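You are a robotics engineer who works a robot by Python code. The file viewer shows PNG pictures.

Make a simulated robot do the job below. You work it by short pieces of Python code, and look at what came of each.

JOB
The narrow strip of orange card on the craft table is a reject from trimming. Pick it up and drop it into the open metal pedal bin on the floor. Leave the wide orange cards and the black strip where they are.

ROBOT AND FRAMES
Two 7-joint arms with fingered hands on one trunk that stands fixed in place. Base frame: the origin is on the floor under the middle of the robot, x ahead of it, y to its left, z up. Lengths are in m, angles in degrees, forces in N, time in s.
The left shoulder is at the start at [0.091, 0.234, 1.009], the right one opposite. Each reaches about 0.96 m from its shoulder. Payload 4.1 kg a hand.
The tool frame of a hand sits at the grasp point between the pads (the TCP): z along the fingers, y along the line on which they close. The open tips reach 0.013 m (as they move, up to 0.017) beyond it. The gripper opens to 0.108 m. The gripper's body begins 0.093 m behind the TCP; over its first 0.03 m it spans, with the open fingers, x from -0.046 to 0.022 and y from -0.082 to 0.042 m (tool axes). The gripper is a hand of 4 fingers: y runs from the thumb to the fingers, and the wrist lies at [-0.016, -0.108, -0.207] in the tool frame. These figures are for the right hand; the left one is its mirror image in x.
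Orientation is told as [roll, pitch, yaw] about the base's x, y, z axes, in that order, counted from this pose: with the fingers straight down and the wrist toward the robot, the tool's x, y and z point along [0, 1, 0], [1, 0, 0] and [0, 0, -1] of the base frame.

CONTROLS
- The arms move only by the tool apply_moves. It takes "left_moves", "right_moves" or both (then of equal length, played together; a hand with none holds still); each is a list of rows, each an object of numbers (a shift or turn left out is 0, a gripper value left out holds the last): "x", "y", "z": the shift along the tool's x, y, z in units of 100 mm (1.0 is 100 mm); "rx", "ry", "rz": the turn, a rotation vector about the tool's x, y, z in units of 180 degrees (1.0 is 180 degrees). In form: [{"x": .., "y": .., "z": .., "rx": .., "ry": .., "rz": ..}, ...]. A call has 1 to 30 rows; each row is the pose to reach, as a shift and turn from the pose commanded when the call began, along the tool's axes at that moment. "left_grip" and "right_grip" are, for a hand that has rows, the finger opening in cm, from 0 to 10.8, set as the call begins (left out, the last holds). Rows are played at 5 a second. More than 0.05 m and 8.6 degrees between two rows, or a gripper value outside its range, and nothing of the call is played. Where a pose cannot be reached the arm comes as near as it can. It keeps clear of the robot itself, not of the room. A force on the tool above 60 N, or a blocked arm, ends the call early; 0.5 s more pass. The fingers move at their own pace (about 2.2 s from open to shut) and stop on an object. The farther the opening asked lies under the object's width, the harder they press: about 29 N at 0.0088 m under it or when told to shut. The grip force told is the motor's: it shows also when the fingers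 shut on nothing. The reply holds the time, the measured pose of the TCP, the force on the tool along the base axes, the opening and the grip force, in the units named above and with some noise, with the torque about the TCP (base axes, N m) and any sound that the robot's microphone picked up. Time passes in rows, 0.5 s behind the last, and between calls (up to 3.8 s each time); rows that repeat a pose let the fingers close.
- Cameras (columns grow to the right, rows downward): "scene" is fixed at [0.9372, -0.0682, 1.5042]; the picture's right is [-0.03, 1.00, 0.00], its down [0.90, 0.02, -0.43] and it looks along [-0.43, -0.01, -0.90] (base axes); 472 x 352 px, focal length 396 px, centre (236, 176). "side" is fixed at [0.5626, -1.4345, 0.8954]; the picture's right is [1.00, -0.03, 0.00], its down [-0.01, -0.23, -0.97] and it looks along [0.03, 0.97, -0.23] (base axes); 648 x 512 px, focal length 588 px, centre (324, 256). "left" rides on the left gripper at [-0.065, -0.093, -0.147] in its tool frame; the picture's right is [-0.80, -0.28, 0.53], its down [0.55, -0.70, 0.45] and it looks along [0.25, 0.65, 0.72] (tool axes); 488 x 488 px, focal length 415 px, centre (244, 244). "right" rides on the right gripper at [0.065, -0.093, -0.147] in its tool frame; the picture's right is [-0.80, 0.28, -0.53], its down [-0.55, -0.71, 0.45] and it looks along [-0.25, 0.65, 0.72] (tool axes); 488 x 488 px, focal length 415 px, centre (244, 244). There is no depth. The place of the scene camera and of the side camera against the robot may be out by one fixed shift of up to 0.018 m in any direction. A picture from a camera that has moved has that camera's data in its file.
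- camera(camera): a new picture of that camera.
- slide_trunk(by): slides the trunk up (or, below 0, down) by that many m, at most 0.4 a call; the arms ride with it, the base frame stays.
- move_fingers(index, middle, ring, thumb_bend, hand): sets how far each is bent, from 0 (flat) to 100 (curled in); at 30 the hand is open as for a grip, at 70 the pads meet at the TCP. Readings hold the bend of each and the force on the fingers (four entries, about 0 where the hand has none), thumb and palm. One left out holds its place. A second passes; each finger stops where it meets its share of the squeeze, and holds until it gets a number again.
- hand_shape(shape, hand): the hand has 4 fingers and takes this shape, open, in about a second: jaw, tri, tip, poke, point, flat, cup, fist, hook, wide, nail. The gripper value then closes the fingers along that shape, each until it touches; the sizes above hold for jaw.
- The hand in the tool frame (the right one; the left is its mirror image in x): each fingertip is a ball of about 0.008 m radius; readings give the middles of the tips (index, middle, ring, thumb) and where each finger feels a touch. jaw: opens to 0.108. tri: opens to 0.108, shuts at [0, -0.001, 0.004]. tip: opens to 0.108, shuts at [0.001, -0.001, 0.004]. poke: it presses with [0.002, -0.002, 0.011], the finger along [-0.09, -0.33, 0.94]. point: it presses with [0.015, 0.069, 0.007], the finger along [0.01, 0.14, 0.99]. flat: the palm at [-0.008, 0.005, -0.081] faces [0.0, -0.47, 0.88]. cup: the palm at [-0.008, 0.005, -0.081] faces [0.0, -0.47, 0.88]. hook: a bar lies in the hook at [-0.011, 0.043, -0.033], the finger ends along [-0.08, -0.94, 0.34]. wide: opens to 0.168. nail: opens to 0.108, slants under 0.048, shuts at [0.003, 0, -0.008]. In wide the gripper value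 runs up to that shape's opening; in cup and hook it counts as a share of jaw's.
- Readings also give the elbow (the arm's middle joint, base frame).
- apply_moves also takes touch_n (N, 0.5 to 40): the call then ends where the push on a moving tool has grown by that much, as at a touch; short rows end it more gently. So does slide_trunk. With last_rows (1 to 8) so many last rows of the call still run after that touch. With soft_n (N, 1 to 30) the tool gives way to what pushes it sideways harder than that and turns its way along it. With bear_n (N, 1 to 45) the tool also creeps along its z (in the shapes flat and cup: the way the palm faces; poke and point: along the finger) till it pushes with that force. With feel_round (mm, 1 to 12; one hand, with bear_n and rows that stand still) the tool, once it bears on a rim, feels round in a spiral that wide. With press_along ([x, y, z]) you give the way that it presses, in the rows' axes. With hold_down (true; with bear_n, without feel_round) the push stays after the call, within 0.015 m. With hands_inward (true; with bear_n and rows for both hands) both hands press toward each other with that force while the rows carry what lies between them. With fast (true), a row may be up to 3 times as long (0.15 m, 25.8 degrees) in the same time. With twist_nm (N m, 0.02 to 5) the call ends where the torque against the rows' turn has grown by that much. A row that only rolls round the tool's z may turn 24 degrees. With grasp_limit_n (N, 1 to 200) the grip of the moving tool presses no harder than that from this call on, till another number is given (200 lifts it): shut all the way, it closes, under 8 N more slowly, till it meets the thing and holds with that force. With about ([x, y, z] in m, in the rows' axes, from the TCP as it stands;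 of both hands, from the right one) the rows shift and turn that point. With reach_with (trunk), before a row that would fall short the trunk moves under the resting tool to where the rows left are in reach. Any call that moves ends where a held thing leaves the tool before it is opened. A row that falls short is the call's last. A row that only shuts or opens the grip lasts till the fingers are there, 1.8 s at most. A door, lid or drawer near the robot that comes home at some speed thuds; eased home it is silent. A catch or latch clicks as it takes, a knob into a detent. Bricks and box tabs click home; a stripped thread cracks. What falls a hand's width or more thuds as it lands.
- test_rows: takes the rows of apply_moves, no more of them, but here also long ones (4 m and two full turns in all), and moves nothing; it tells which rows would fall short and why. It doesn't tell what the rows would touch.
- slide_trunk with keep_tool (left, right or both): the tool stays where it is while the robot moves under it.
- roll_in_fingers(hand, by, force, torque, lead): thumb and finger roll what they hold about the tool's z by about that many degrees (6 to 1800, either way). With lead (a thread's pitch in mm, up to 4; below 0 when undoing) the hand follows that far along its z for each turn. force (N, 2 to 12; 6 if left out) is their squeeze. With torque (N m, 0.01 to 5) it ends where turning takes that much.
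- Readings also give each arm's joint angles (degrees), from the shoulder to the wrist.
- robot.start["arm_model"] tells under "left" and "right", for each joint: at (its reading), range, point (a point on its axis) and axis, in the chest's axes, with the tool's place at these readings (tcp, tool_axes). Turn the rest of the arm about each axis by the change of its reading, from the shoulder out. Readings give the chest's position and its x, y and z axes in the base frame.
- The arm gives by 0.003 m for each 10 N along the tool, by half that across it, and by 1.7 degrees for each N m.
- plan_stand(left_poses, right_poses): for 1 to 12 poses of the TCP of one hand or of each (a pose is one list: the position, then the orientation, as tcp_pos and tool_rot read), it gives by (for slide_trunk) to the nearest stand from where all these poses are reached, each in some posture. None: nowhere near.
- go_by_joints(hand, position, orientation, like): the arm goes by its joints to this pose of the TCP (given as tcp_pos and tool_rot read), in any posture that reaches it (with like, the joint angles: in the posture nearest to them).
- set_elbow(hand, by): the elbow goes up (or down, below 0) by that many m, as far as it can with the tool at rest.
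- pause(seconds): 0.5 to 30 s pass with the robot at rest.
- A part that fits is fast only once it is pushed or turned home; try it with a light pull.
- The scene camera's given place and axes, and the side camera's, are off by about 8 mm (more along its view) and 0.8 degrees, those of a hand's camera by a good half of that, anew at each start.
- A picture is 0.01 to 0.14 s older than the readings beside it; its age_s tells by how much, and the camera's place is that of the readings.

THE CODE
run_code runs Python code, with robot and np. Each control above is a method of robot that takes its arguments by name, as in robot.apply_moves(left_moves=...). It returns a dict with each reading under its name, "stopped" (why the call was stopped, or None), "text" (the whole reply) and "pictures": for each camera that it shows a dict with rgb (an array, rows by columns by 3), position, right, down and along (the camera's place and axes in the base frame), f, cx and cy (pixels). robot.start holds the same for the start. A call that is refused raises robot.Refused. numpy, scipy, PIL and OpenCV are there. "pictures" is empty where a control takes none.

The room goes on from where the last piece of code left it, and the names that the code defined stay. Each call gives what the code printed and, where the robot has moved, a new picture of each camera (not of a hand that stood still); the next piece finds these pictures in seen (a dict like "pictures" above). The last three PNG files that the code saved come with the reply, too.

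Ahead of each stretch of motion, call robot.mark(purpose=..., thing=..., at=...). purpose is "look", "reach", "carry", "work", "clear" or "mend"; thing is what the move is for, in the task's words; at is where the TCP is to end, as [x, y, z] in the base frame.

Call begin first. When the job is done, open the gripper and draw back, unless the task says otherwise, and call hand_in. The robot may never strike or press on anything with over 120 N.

Request:
begin()

```text
The code runs in /workdir/runs/start0.
time: 0.0
left_tcp_pos: [0.6525, 0.1667, 1.0252]
left_tool_rot: [0.1, 0.1, 0.1]
left_force: [0.4, 0.7, 0.2]
left_ft_torque: [0.02, -0.01, 0.01]
left_gripper_width: 0.1075
left_grasp_force: 0.0
left_shape: jaw
left_bend: [30.0, 30.0, 30.0, 30.0]
left_finger forces: [0.0, 0.0, 0.1, 0.1, 0.0, 0.1]
left_fingertips: [[-0.009, 0.0614, 0.0038], [0.0096, 0.0609, 0.0035], [0.028, 0.0625, -0.0001], [0.0071, -0.0607, 0.0016]]
left_joint angles: [76.2, 46.2, -32.1, 111.8, 61.2, -113.0, 62.4]
left_elbow: [0.4301, 0.416, 1.0048]
right_tcp_pos: [0.5006, -0.4122, 0.9209]
right_tool_rot: [0.0, 0.2, 0.0]
right_force: [-0.1, -0.7, 0.7]
right_ft_torque: [-0.01, 0.01, -0.03]
right_gripper_width: 0.1076
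right_grasp_force: 0.1
right_shape: jaw
right_bend: [30.0, 30.0, 30.0, 30.0]
right_finger forces: [0.0, 0.0, 0.1, 0.0, 0.1, 0.0]
right_fingertips: [[0.0086, 0.0615, 0.0045], [-0.0094, 0.0623, 0.0038], [-0.0278, 0.0628, 0.0004], [-0.0075, -0.0607, 0.0011]]
right_joint angles: [16.7, 100.0, 1.9, 113.5, -91.2, 69.5, -149.6]
right_elbow: [0.1209, -0.612, 1.0749]
trunk travel left (down, up): [-0.5, 0.44]
chest position: [0.0037, -0.0008, 0.9928]
chest axes: [[1.0, 0.0004, -0.0036], [-0.0004, 1.0, 0.0012], [0.0036, -0.0012, 1.0]]
at 0 s; pictures: scene, right, left, side
```

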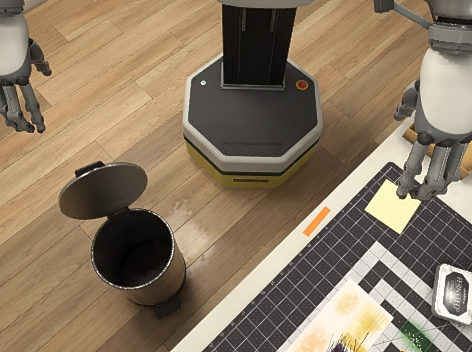

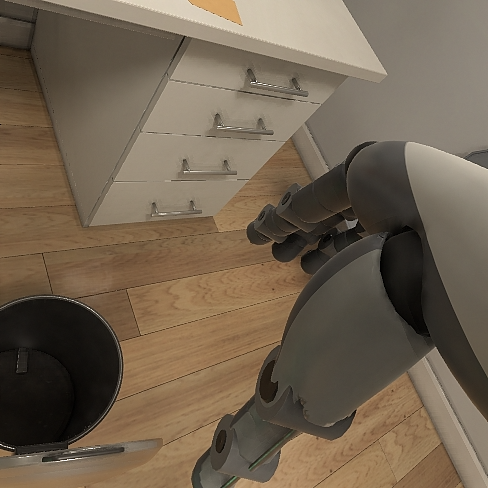

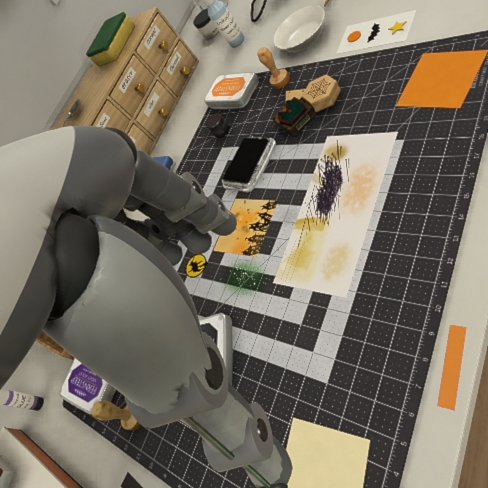

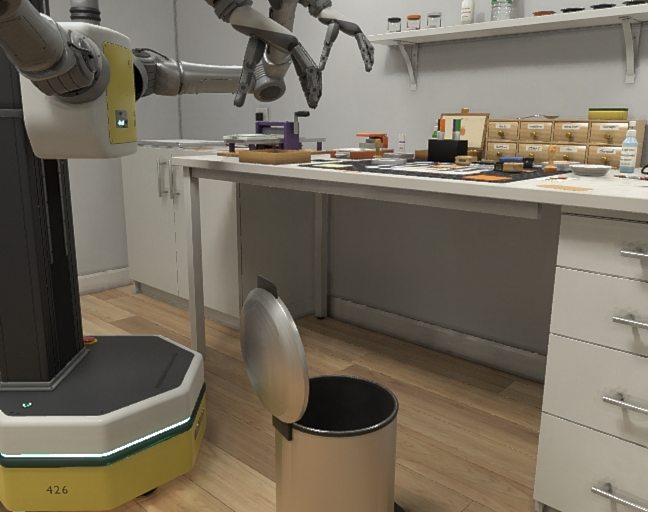

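```python
from PIL import Image
import numpy as np, json
S=robot.start
print(S.keys())
for k,p in S['pictures'].items():
    print(k,{a:(np.round(b,4).tolist() if a!='rgb' else b.shape) for a,b in p.items()})
    Image.fromarray(p['rgb']).resize((p['rgb'].shape[1]*3,p['rgb'].shape[0]*3),Image.LANCZOS).save(f'{k}0.png')
print(S['arm_model'])
```

```text
dict_keys(['stopped', 'text', 'time', 'left_tcp_pos', 'left_tool_rot', 'left_force', 'left_ft_torque', 'left_gripper_width', 'left_grasp_force', 'left_shape', 'left_bend', 'left_finger forces', 'left_fingertips', 'left_joint angles', 'left_elbow', 'right_tcp_pos', 'right_tool_rot', 'right_force', 'right_ft_torque', 'right_gripper_width', 'right_grasp_force', 'right_shape', 'right_bend', 'right_finger forces', 'right_fingertips', 'right_joint angles', 'right_elbow', 'trunk travel left (down, up)', 'chest position', 'chest axes', 'pictures', 'arm_model'])
scene {'position': [0.9372, -0.0682, 1.5042], 'right': [-0.0256, 0.9997, 0.0], 'down': [0.9006, 0.0231, -0.434], 'along': [-0.4338, -0.0111, -0.9009], 'f': 395.6, 'cx': 236.0, 'cy': 176.0, 'age_s': 0.063, 'rgb': (352, 472, 3)}
right {'position': [0.4088, -0.346, 1.0696], 'right': [0.2848, -0.798, 0.5313], 'down': [-0.7063, -0.5493, -0.4465], 'along': [0.6482, -0.248, -0.72], 'f': 415.1, 'cx': 244.0, 'cy': 244.0, 'age_s': 0.021, 'rgb': (488, 488, 3)}
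left {'position': [0.5609, 0.0996, 1.1729], 'right': [-0.2843, -0.7978, -0.5317], 'down': [-0.7068, 0.5491, -0.4461], 'along': [0.6478, 0.2489, -0.7199], 'f': 415.1, 'cx': 244.0, 'cy': 244.0, 'age_s': 0.015, 'rgb': (488, 488, 3)}
side {'position': [0.5626, -1.4345, 0.8954], 'right': [0.9996, -0.0296, 0.0], 'down': [-0.0069, -0.2322, -0.9726], 'along': [0.0288, 0.9722, -0.2323], 'f': 588.0, 'cx': 324.0, 'cy': 256.0, 'age_s': 0.088, 'rgb': (512, 648, 3)}
{'left': {'at': [76.19, 46.22, -32.07, 111.84, 61.17, -112.99, 62.44], 'range': [[-66.0, 170.0], [-23.0, 147.0], [-147.0, 147.0], [2.0, 144.0], [-164.0, 164.0], [-115.0, 115.0], [-172.0, 172.0]], 'point': [[0.0665, 0.1668, 0.0003], [0.0875, 0.2355, 0.0162], [0.1851, 0.2959, 0.01], [0.4269, 0.4156, 0.0144], [0.4678, 0.337, 0.08], [0.5366, 0.1842, 0.2429], [0.57, 0.1841, 0.1992]], 'axis': [[0.0011, -0.9557, -0.2944], [0.2353, -0.2859, 0.9289], [-0.8493, -0.5253, 0.0535], [0.2755, -0.5273, -0.8038], [-0.1021, 0.8153, -0.5699], [-0.7045, -0.4637, -0.5373], [-0.6067, 0.0007, 0.7949]], 'slides': [False, False, False, False, False, False, False], 'tcp': [0.6461, 0.1678, 0.0367], 'tool_axes': [[-0.0006, 1.0, -0.0013], [1.0, 0.0006, 0.0061], [0.0061, -0.0013, -1.0]]}, 'right': {'at': [16.66, 100.04, 1.89, 113.54, -91.23, 69.49, -149.57], 'range': [[-66.0, 170.0], [-23.0, 147.0], [-147.0, 147.0], [2.0, 144.0], [-164.0, 164.0], [-115.0, 115.0], [-172.0, 172.0]], 'point': [[0.0665, -0.1645, 0.0007], [0.0727, -0.2378, 0.0017], [0.0767, -0.3507, 0.0224], [0.116, -0.6113, 0.0806], [0.2192, -0.5884, 0.1119], [0.3846, -0.4255, 0.139], [0.418, -0.4256, 0.0953]], 'axis': [[-0.0011, -0.955, 0.2966], [-0.957, -0.0851, -0.2773], [0.0351, -0.9829, 0.1806], [-0.3193, 0.1602, 0.934], [0.8542, 0.4754, 0.2105], [-0.4033, 0.8614, -0.3087], [0.6066, -0.0009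, -0.795]], 'slides': [False, False, False, False, False, False, False], 'tcp': [0.4941, -0.4096, -0.0673], 'tool_axes': [[-0.0007, 1.0, -0.0016], [1.0, 0.0007, 0.006], [0.006, -0.0016, -1.0]]}}
at 0 s; pictures: right0.png, left0.png, side0.png
```

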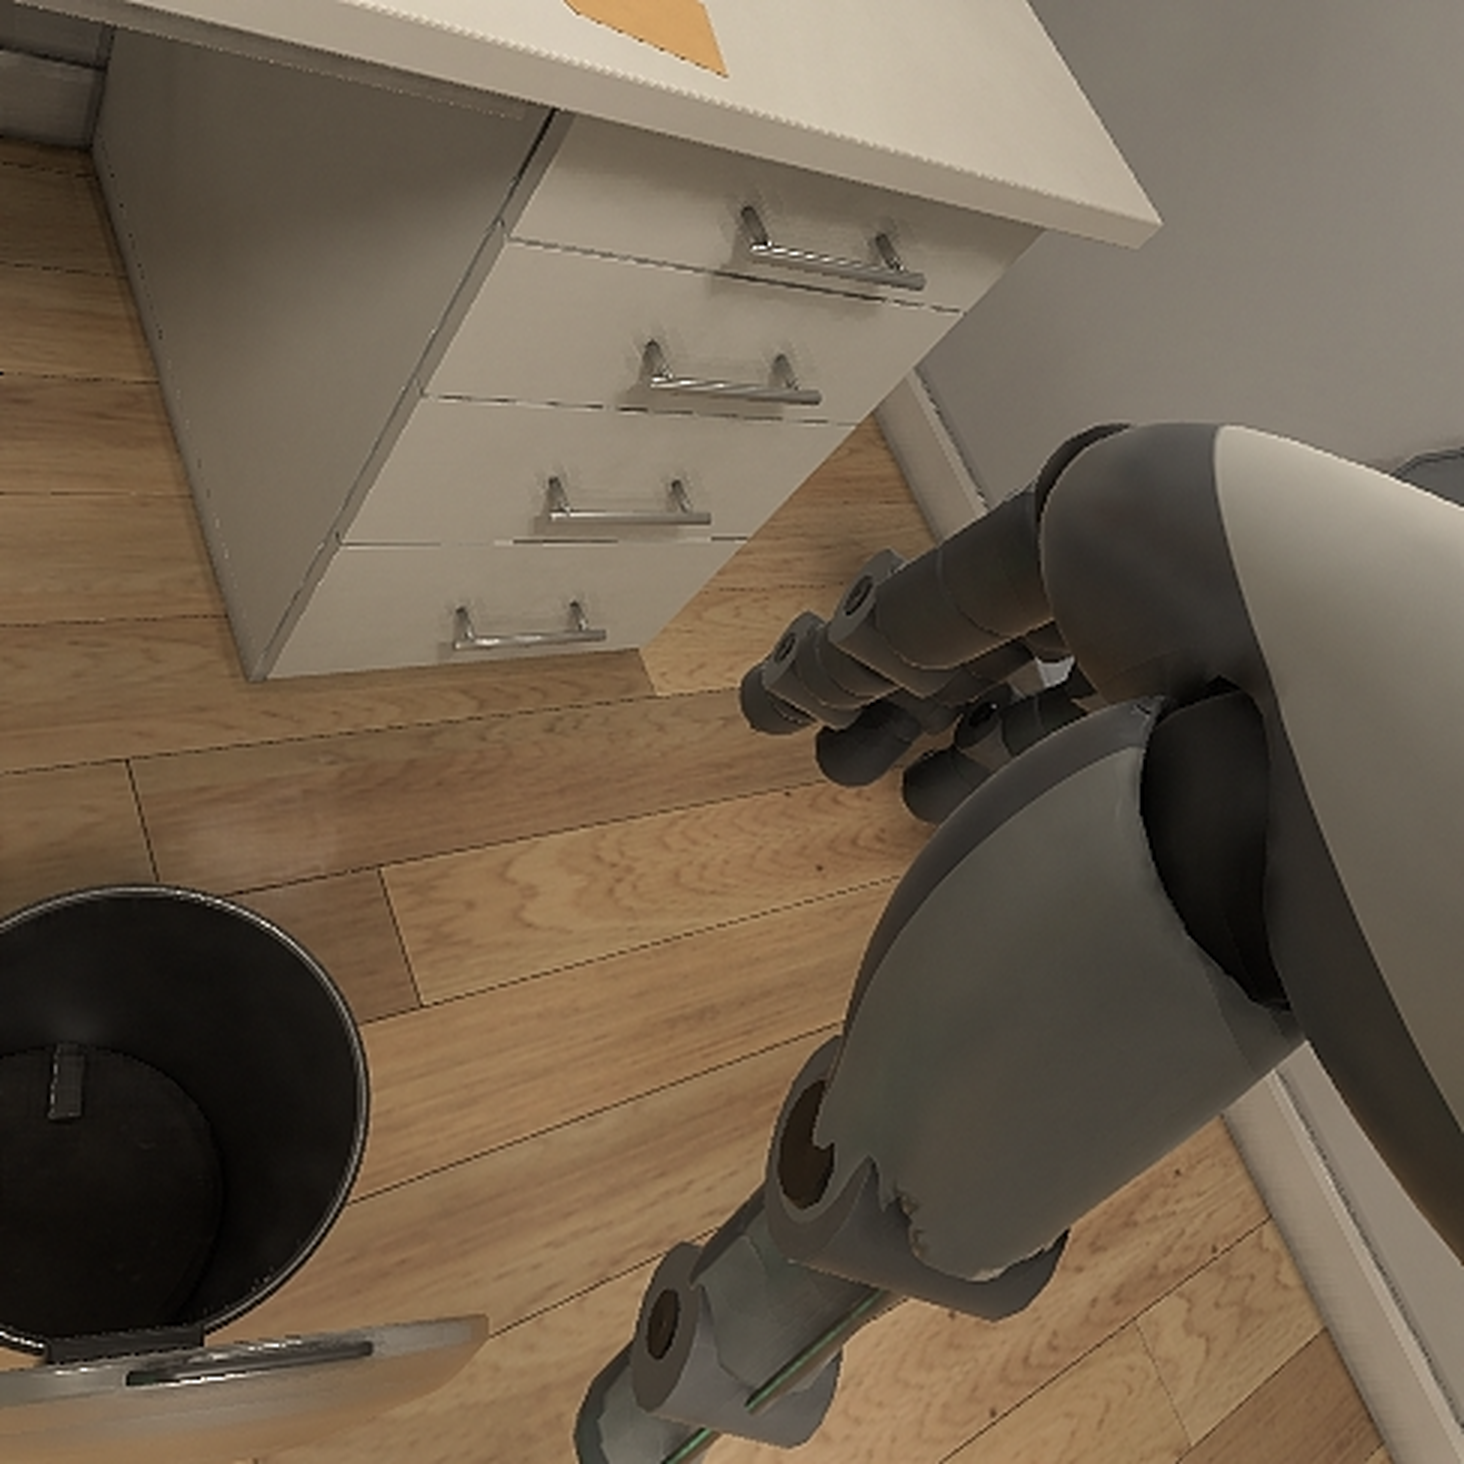

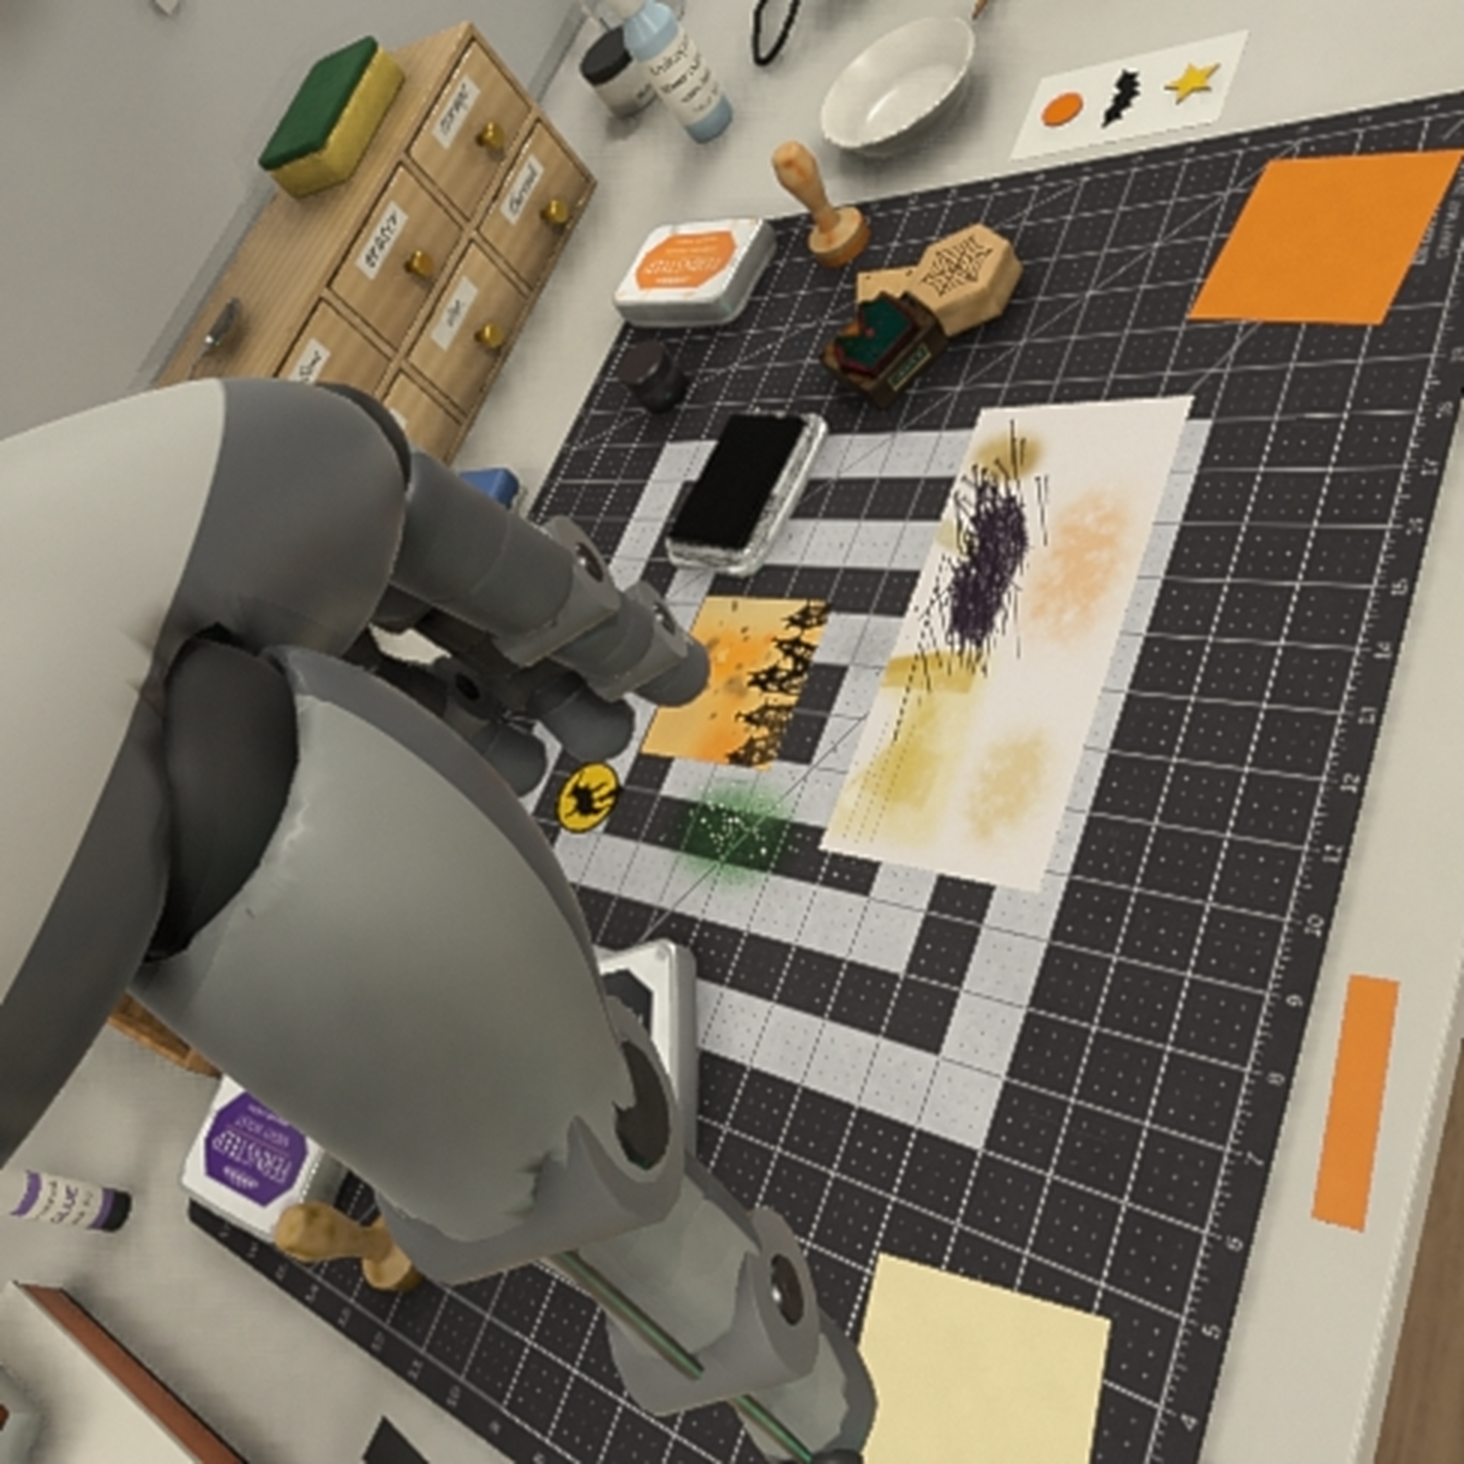

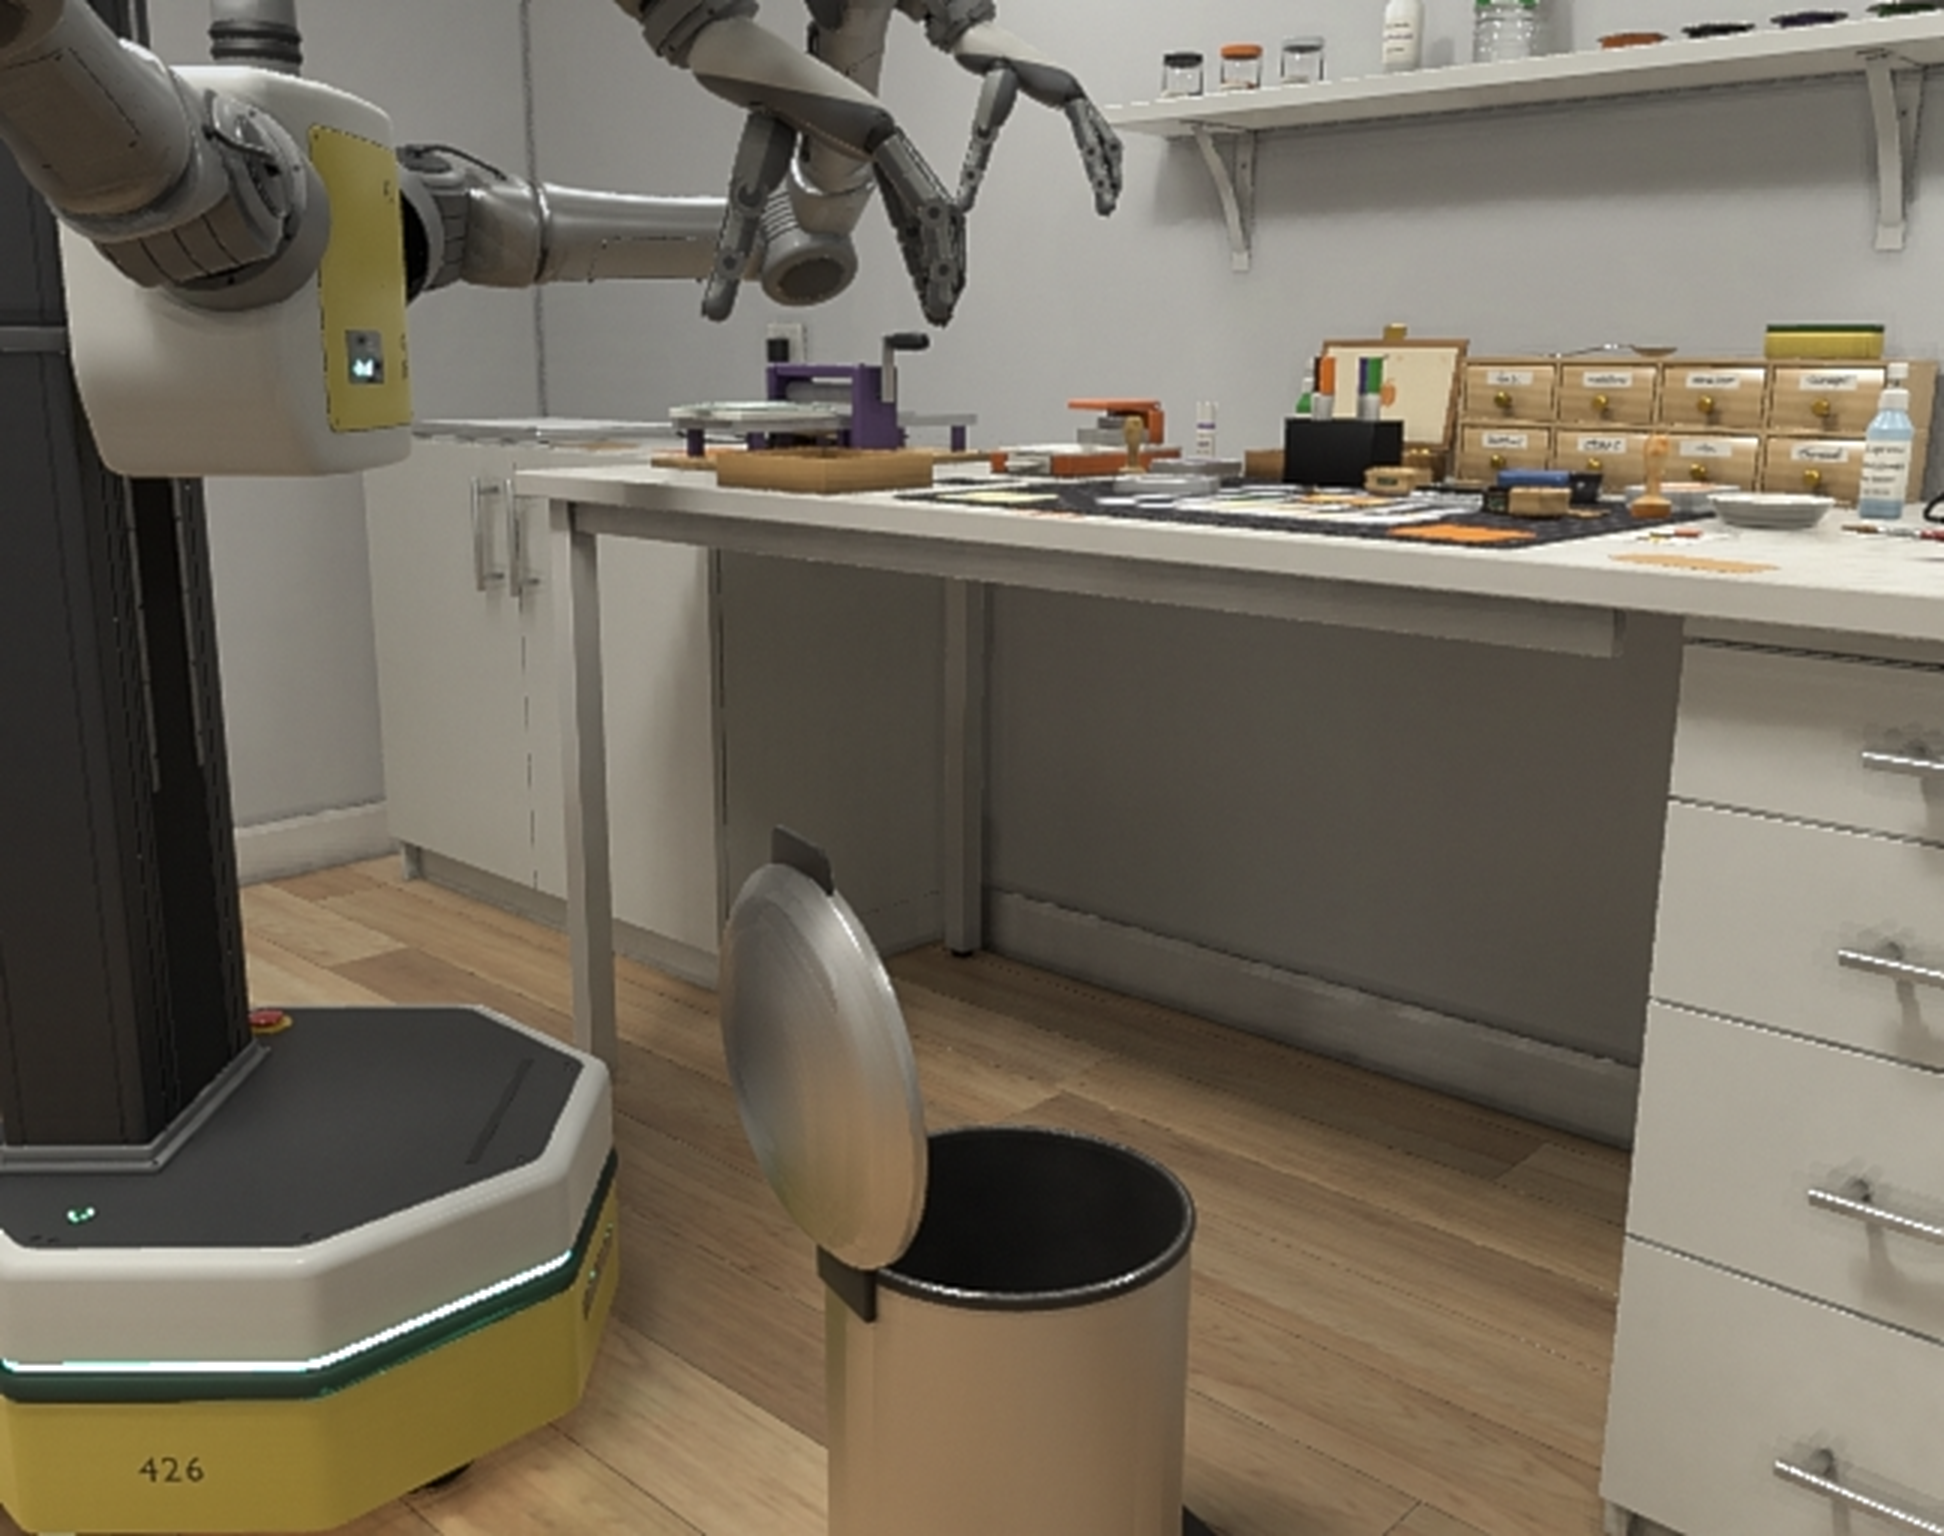

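View /workdir/runs/start0/scene0.png

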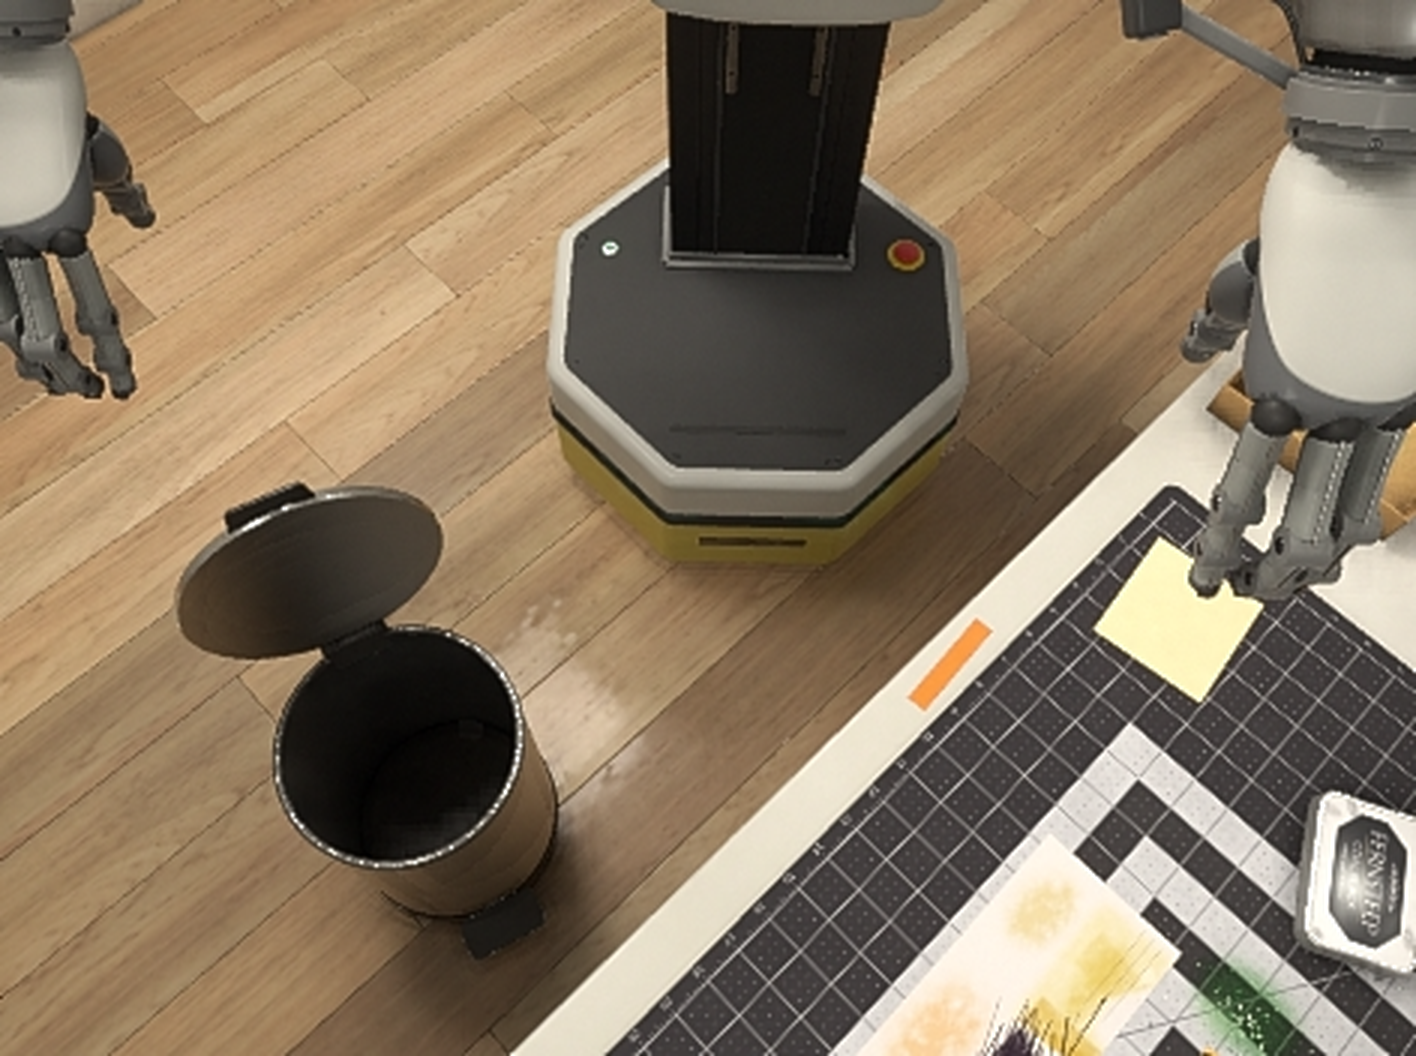

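```python
P0=S['pictures']
def ray(p,u,v):
    d=np.array(p['along'])+np.array(p['right'])*(u-p['cx'])/p['f']+np.array(p['down'])*(v-p['cy'])/p['f']
    return np.array(p['position']),d/np.linalg.norm(d)
def tri(*rs):
    A=np.zeros((3,3));b=np.zeros(3)
    for o,d in rs:
        M=np.eye(3)-np.outer(d,d);A+=M;b+=M@o
    x=np.linalg.solve(A,b)
    return x,[round(float(np.linalg.norm(np.cross(x-o,d))),4) for o,d in rs]
def onz(p,u,v,z):
    o,d=ray(p,u,v);return o+d*(z-o[2])/d[2]
def proj(p,X):
    X=np.array(X)-np.array(p['position']);z=X@np.array(p['along'])
    return np.array([p['cx']+p['f']*(X@np.array(p['right']))/z,p['cy']+p['f']*(X@np.array(p['down']))/z])
np.set_printoptions(precision=4,suppress=True)
pairs={'s1':((977,619),(1364,1231)),'s2':((993,630),(1312,1220)),'s3':((923,711),(1352,975)),'s4':((908,699),(1399,982)),
'y1':((1094,629),(1110,1320)),'y2':((1200,702),(881,1254)),'w1':((1050,835),(1040,890)),'g':((1130,724),(985,1148))}
for k,(a,b) in pairs.items():
    print(k,tri(ray(P0['scene'],a[0]/3,a[1]/3),ray(P0['left'],b[0]/3,b[1]/3)))
def crop(p,box,s,name):
    im=Image.fromarray(p['rgb']).crop(box);im.resize((im.width*s,im.height*s),Image.BICUBIC).save(name)
crop(P0['scene'],(280,180,360,260),12,'a.png')
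crop(P0['left'],(400,300,488,430),9,'b.png')
crop(P0['side'],(290,140,420,200),10,'c.png')
```

```text
s1 (array([0.6388, 0.1155, 0.747 ]), [0.0078, 0.0078])
s2 (array([0.647 , 0.126 , 0.7487]), [0.0083, 0.0083])
s3 (array([0.7049, 0.0756, 0.746 ]), [0.0081, 0.0081])
s4 (array([0.6966, 0.0657, 0.7447]), [0.0077, 0.0077])
y1 (array([0.6461, 0.1926, 0.7562]), [0.0084, 0.0084])
y2 (array([0.6951, 0.2548, 0.7588]), [0.0079, 0.0079])
w1 (array([0.7839, 0.1486, 0.7536]), [0.0071, 0.0071])
g (array([0.7107, 0.2078, 0.7548]), [0.0073, 0.0073])
at 0 s; pictures: a.png, b.png, c.png
```

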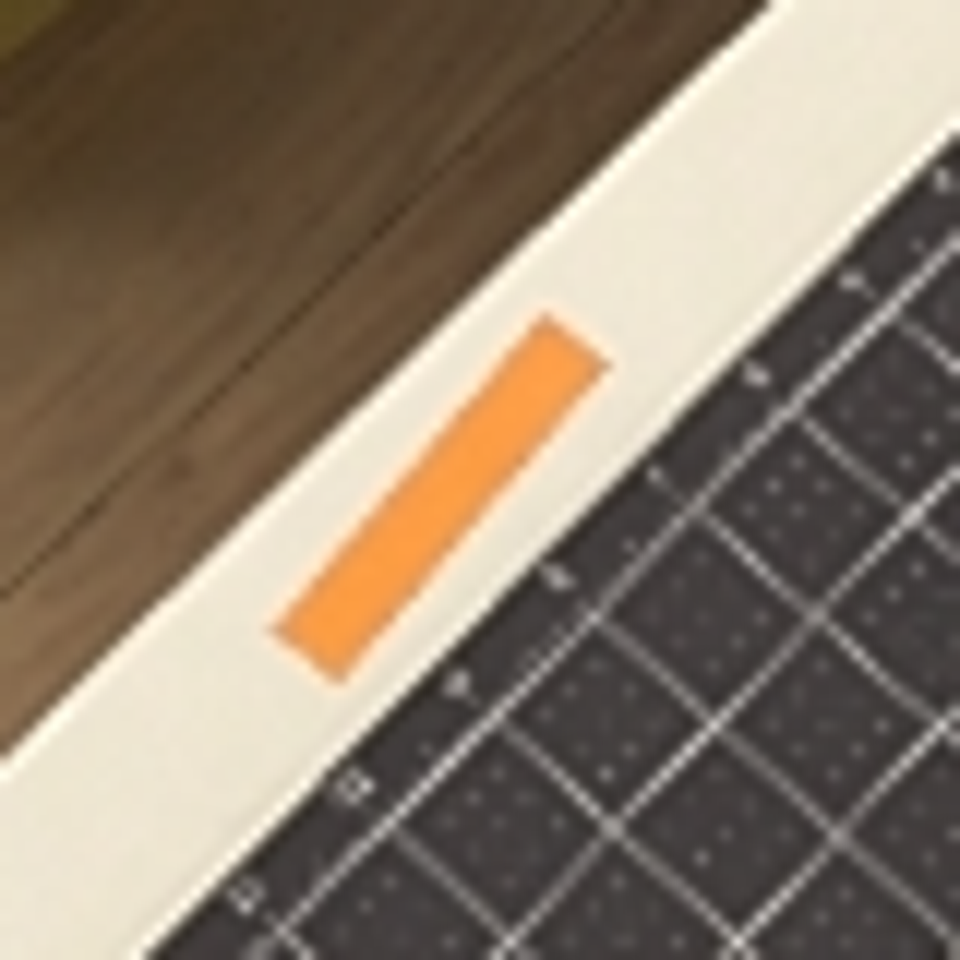

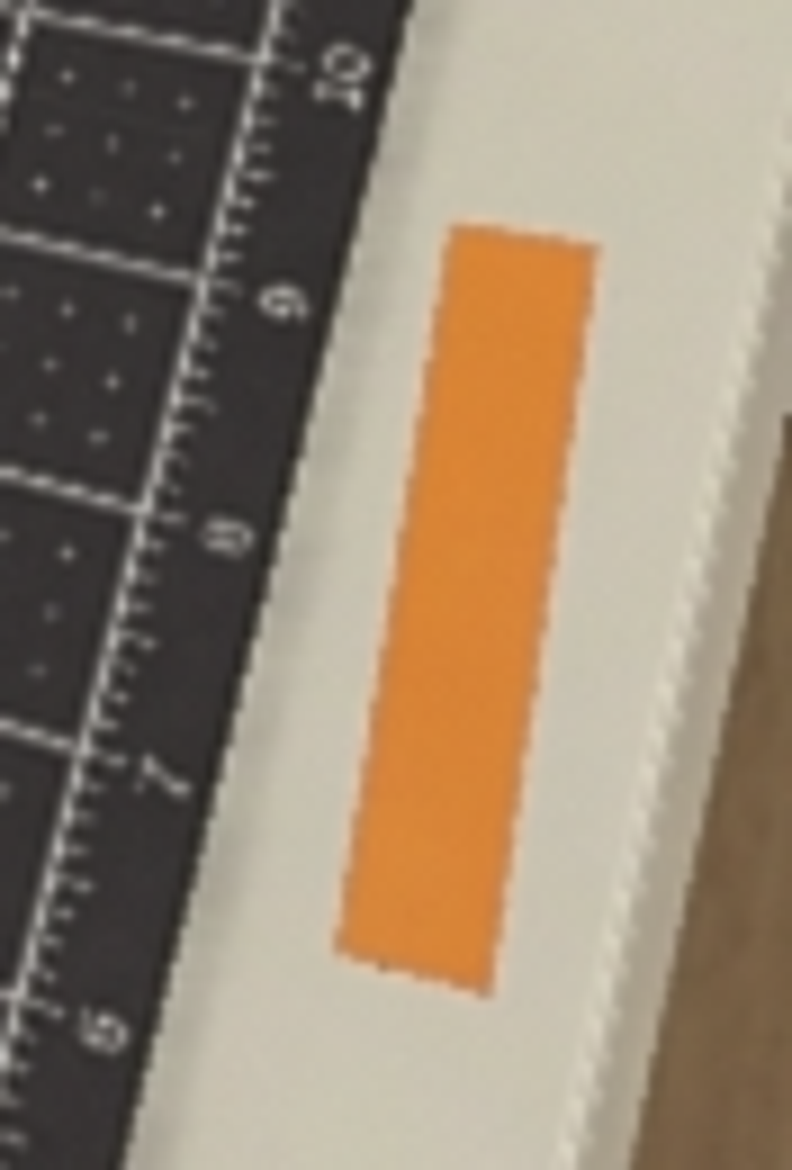

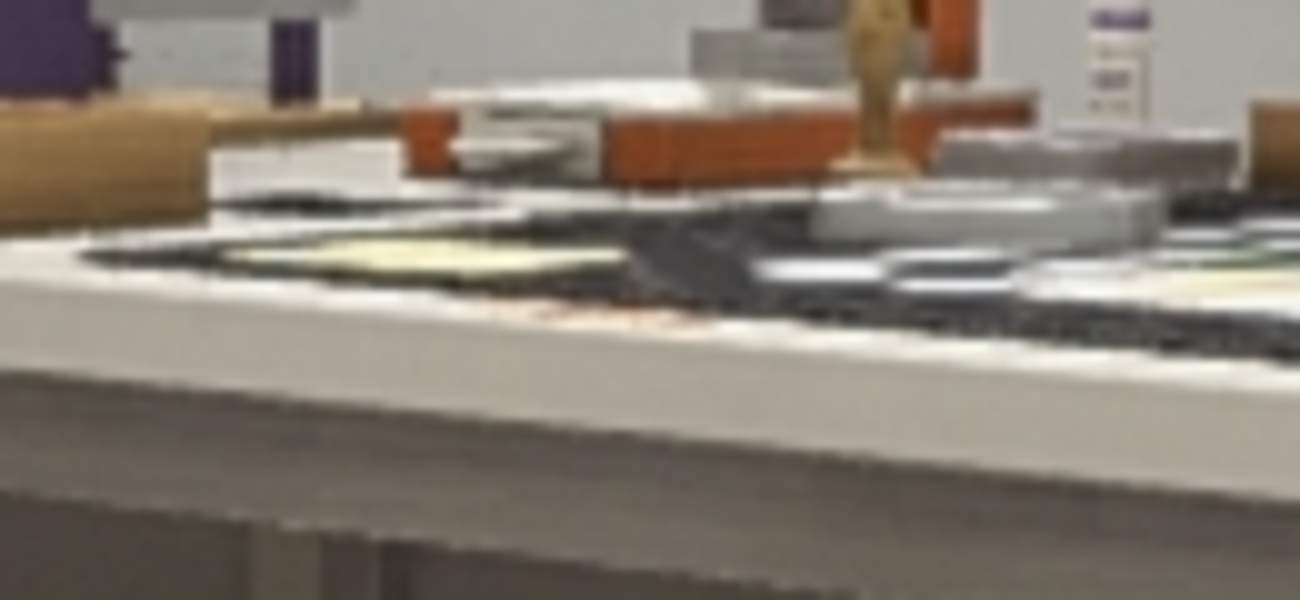

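```python
import cv2
from scipy.optimize import least_squares
from scipy.spatial.transform import Rotation as Rot
# table edge and mat edge
for cam,pts in {'scene':[(510,1055),(840,732),(1215,367)],'left':[(1368,1460),(1412,1250),(1462,1000)]}.items():
    print(cam,'edge',[onz(P0[cam],u/3,v/3,0.75) for u,v in pts])
for cam,pts in {'scene':[(606,1055),(877,780),(1160,492)],'left':[(1200,1460),(1335,900),(1460,430)]}.items():
    print(cam,'mat',[onz(P0[cam],u/3,v/3,0.752) for u,v in pts])
for k,(a,b) in pairs.items():
    print(k,onz(P0['scene'],a[0]/3,a[1]/3,.75),onz(P0['left'],b[0]/3,b[1]/3,.75))
print('right edge',[onz(P0['right'],u/3,v/3,0.75) for u,v in [(200,5),(700,117),(1160,220)]])
# bin rim circle fit over three cameras
rim={'scene':[(275,765),(290,700),(420,625),(480,650),(520,715),(518,770),(480,830),(400,867),(330,852),(290,810)],
'side':[(1020,1127),(1120,1143),(1195,1215),(1150,1280),(1020,1308),(900,1290),(940,1135)],
'right':[(0,930),(150,885),(280,930),(350,1020),(368,1110),(340,1210),(260,1300)]}
def res(x):
    r=[]
    for c,pts in rim.items():
        for u,v in pts:
            X=onz(P0[c],u/3,v/3,x[2]);r.append(np.hypot(X[0]-x[0],X[1]-x[1])-x[3])
    return r
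f=least_squares(res,[.55,-.38,.3,.11]);print('bin',f.x,np.round(f.fun,3))
print('lid tab',tri(ray(P0['scene'],226/3,513/3),ray(P0['side'],826/3,853/3),ray(P0['right'],372/3,1350/3)),tri(ray(P0['scene'],305/3,484/3),ray(P0['side'],778/3,826/3),ray(P0['right'],128/3,1380/3)))
print('hinge',tri(ray(P0['scene'],325/3,655/3),ray(P0['side'],876/3,1272/3),ray(P0['right'],203/3,1328/3)),tri(ray(P0['scene'],385/3,625/3),ray(P0['side'],820/3,1245/3),ray(P0['right'],48/3,1345/3)))
R0=np.array([[0,1,0],[1,0,0],[0,0,-1]],float).T
def Rof(rpy): return Rot.from_euler('xyz',rpy,degrees=True).as_matrix()@R0
def rpyof(R): return Rot.from_matrix(R@R0.T).as_euler('xyz',degrees=True)
def tipsW(r,h): return np.array(r[h+'_tcp_pos'])+np.array(r[h+'_fingertips'])@Rof(r[h+'_tool_rot']).T
from PIL import ImageDraw
def overlay(p,pts,name,s=3,box=None,rad=0.008):
    im=Image.fromarray(p['rgb']).resize((p['rgb'].shape[1]*s,p['rgb'].shape[0]*s),Image.BICUBIC);d=ImageDraw.Draw(im)
    for X in pts:
        z=(np.array(X)-p['position'])@np.array(p['along'])
        if z<=0: continue
        u,v=proj(p,X)*s;r=rad*p['f']/z*s
        d.ellipse([u-r,v-r,u+r,v+r],outline=(0,255,0));d.ellipse([u-1,v-1,u+1,v+1],fill=(255,0,0))
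    if box: im=im.crop([b*s for b in box])
    im.save(name)
allt=np.vstack([tipsW(S,'left'),tipsW(S,'right')])
overlay(P0['scene'],allt,'a.png',3)
overlay(P0['left'],allt[:4],'b.png',4,(130,170,330,488))
overlay(P0['side'],allt,'c.png',6,(220,20,400,130))
```

```text
scene edge [array([ 0.9168, -0.1838,  0.75  ]), array([0.7193, 0.0123, 0.75  ]), array([0.4294, 0.3016, 0.75  ])]
left edge [array([0.5911, 0.1545, 0.75  ]), array([0.6311, 0.1143, 0.75  ]), array([0.6843, 0.0619, 0.75  ])]
scene mat [array([ 0.9154, -0.1279,  0.752 ]), array([0.7507, 0.0349, 0.752 ]), array([0.5382, 0.2444, 0.752 ])]
left mat [array([0.6065, 0.1959, 0.752 ]), array([0.7292, 0.0739, 0.752 ]), array([ 0.8588, -0.0604,  0.752 ])]
s1 [0.638  0.1072 0.75  ] [0.6406 0.1228 0.75  ]
s2 [0.6458 0.1175 0.75  ] [0.6492 0.1338 0.75  ]
s3 [0.7038 0.0671 0.75  ] [0.7063 0.0834 0.75  ]
s4 [0.6958 0.0576 0.75  ] [0.6976 0.0733 0.75  ]
y1 [0.6433 0.1859 0.75  ] [0.6491 0.2026 0.75  ]
y2 [0.6929 0.2498 0.75  ] [0.6993 0.2668 0.75  ]
w1 [0.7822 0.1424 0.75  ] [0.7881 0.1561 0.75  ]
g [0.7091 0.2018 0.75  ] [0.7141 0.2166 0.75  ]
right edge [array([ 0.846 , -0.1534,  0.75  ]), array([ 1.0252, -0.3187,  0.75  ]), array([ 1.345 , -0.6138,  0.75  ])]
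bin [ 0.6194 -0.3774  0.3455  0.1199] [ 0.01   0.009  0.    -0.006 -0.006 -0.002  0.002  0.006  0.008  0.008
  0.005  0.006  0.     0.003  0.003  0.004  0.001  0.003 -0.003 -0.012
 -0.016 -0.013 -0.008 -0.002]
lid tab (array([ 0.5047, -0.4738,  0.6161]), [0.0081, 0.0039, 0.0097]) (array([ 0.4721, -0.4109,  0.6148]), [0.0113, 0.0046, 0.0135])
hinge (array([ 0.532 , -0.4624,  0.3483]), [0.0104, 0.0011, 0.0107]) (array([ 0.4963, -0.406 ,  0.3388]), [0.012, 0.0018, 0.0126])
at 0 s; pictures: a.png, b.png, c.png
```

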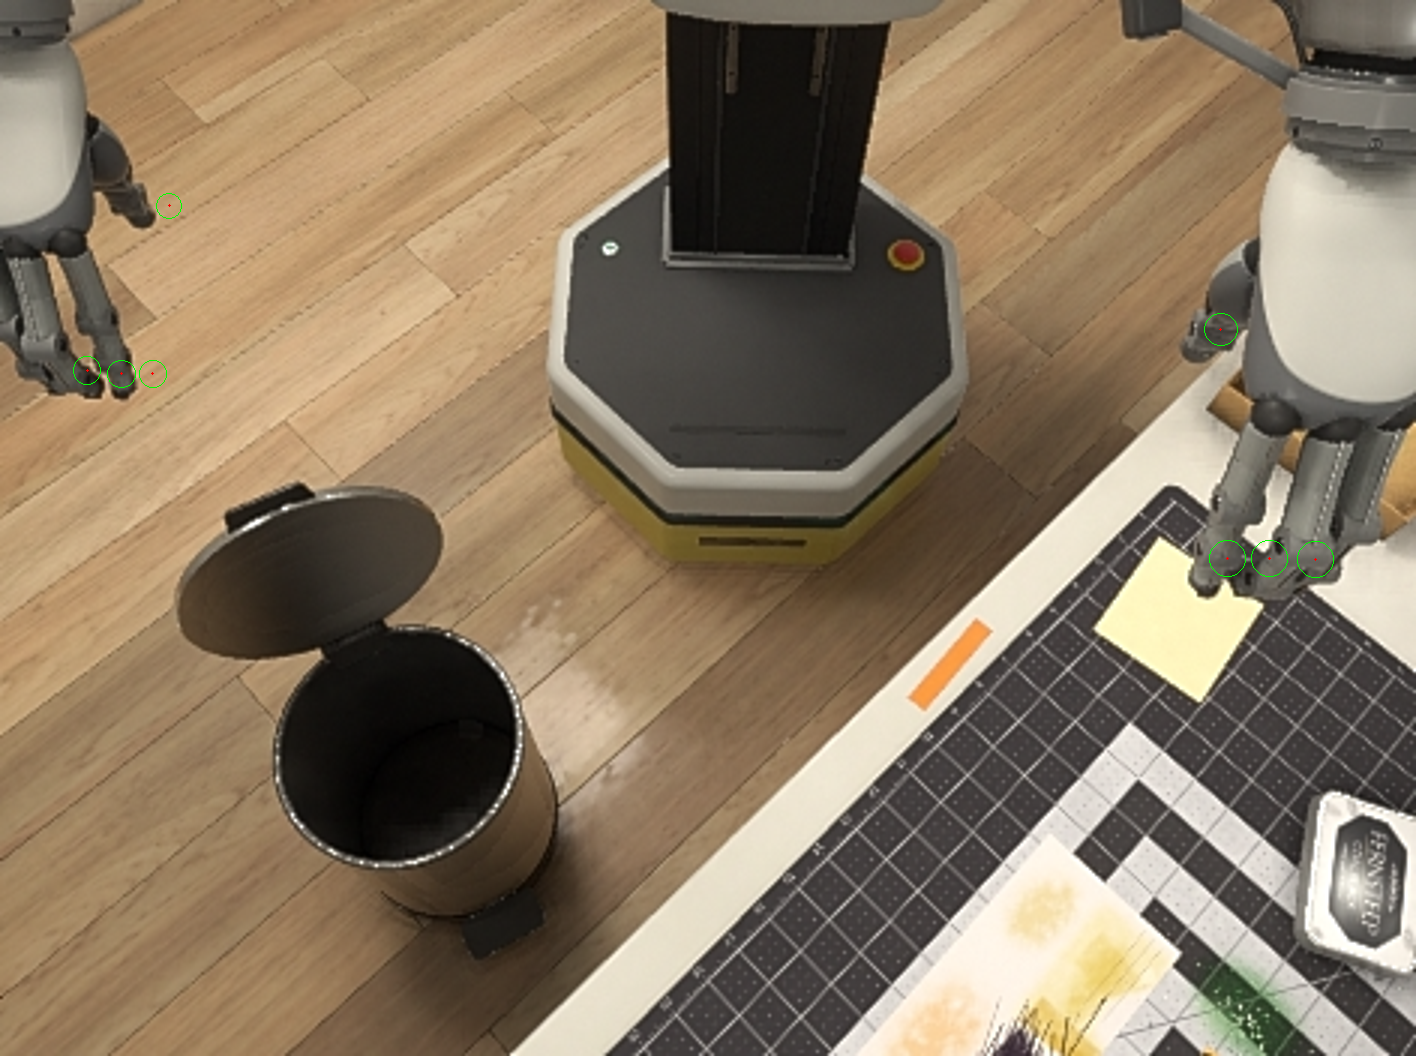

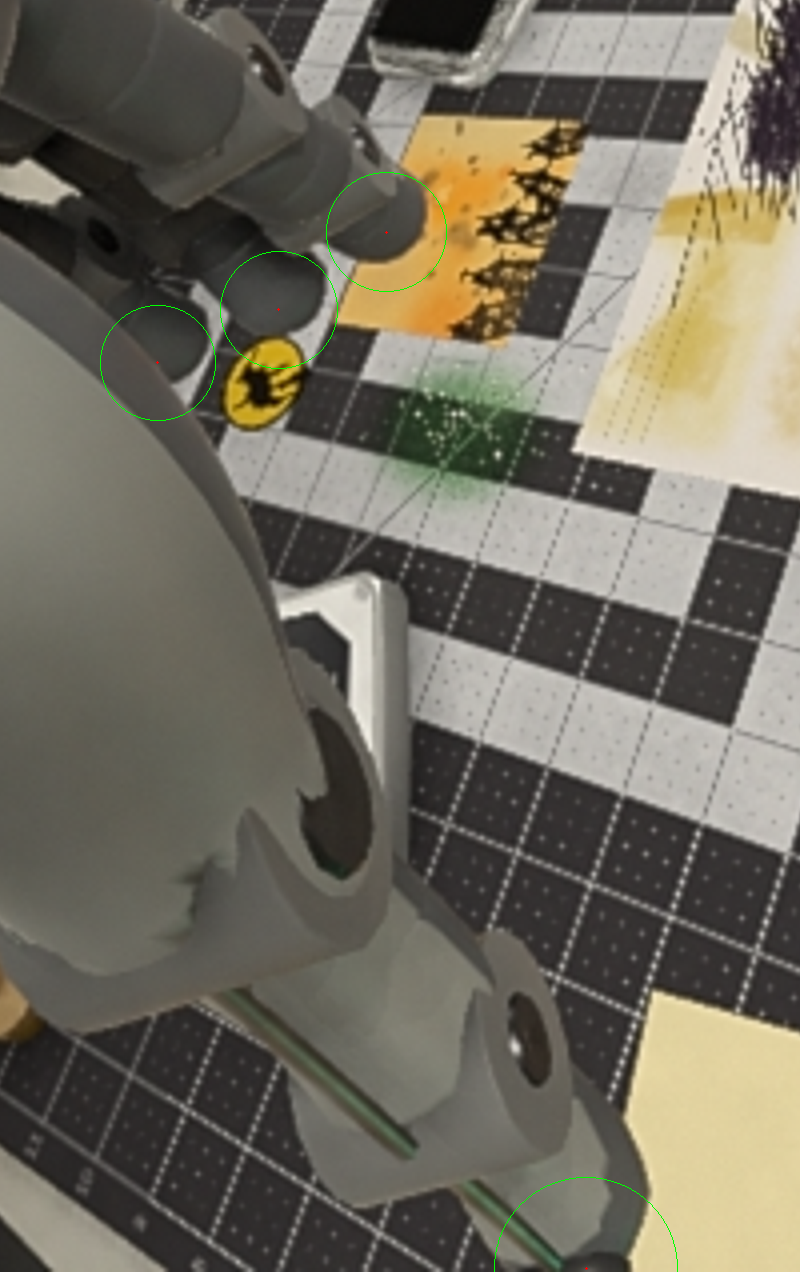

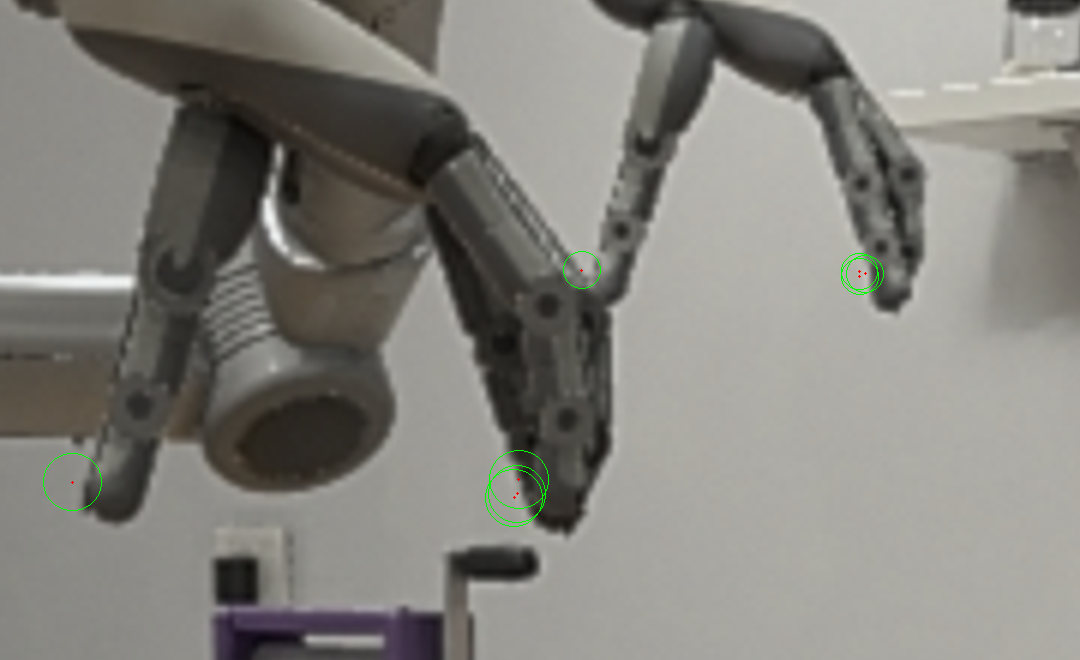

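```python
TL=tipsW(S,'left');TR=tipsW(S,'right')
overlay(P0['right'],TR,'a.png',4,(170,190,370,488))
crop(P0['scene'],(0,40,80,150),10,'b.png')
crop(P0['scene'],(380,90,472,215),10,'c.png')
print(TL,TR)
print(robot.plan_stand(left_poses=[[0.657,0.112,0.762,0,0,-41],[0.665,0.11,0.762,0,0,-92]],right_poses=[[0.655,0.06,0.751,0,-90,55],[0.62,-0.38,0.37,0,0,0]])['text'])
```

```text
[[0.7139 0.1578 1.0213]
 [0.7134 0.1764 1.0216]
 [0.715  0.1948 1.0252]
 [0.5918 0.1737 1.0237]] [[ 0.5621 -0.4036  0.9162]
 [ 0.5629 -0.4216  0.9169]
 [ 0.5634 -0.44    0.9203]
 [ 0.4399 -0.4197  0.92  ]]
by: -0.1
at 0 s; pictures: scene, side, a.png, b.png, c.png
```

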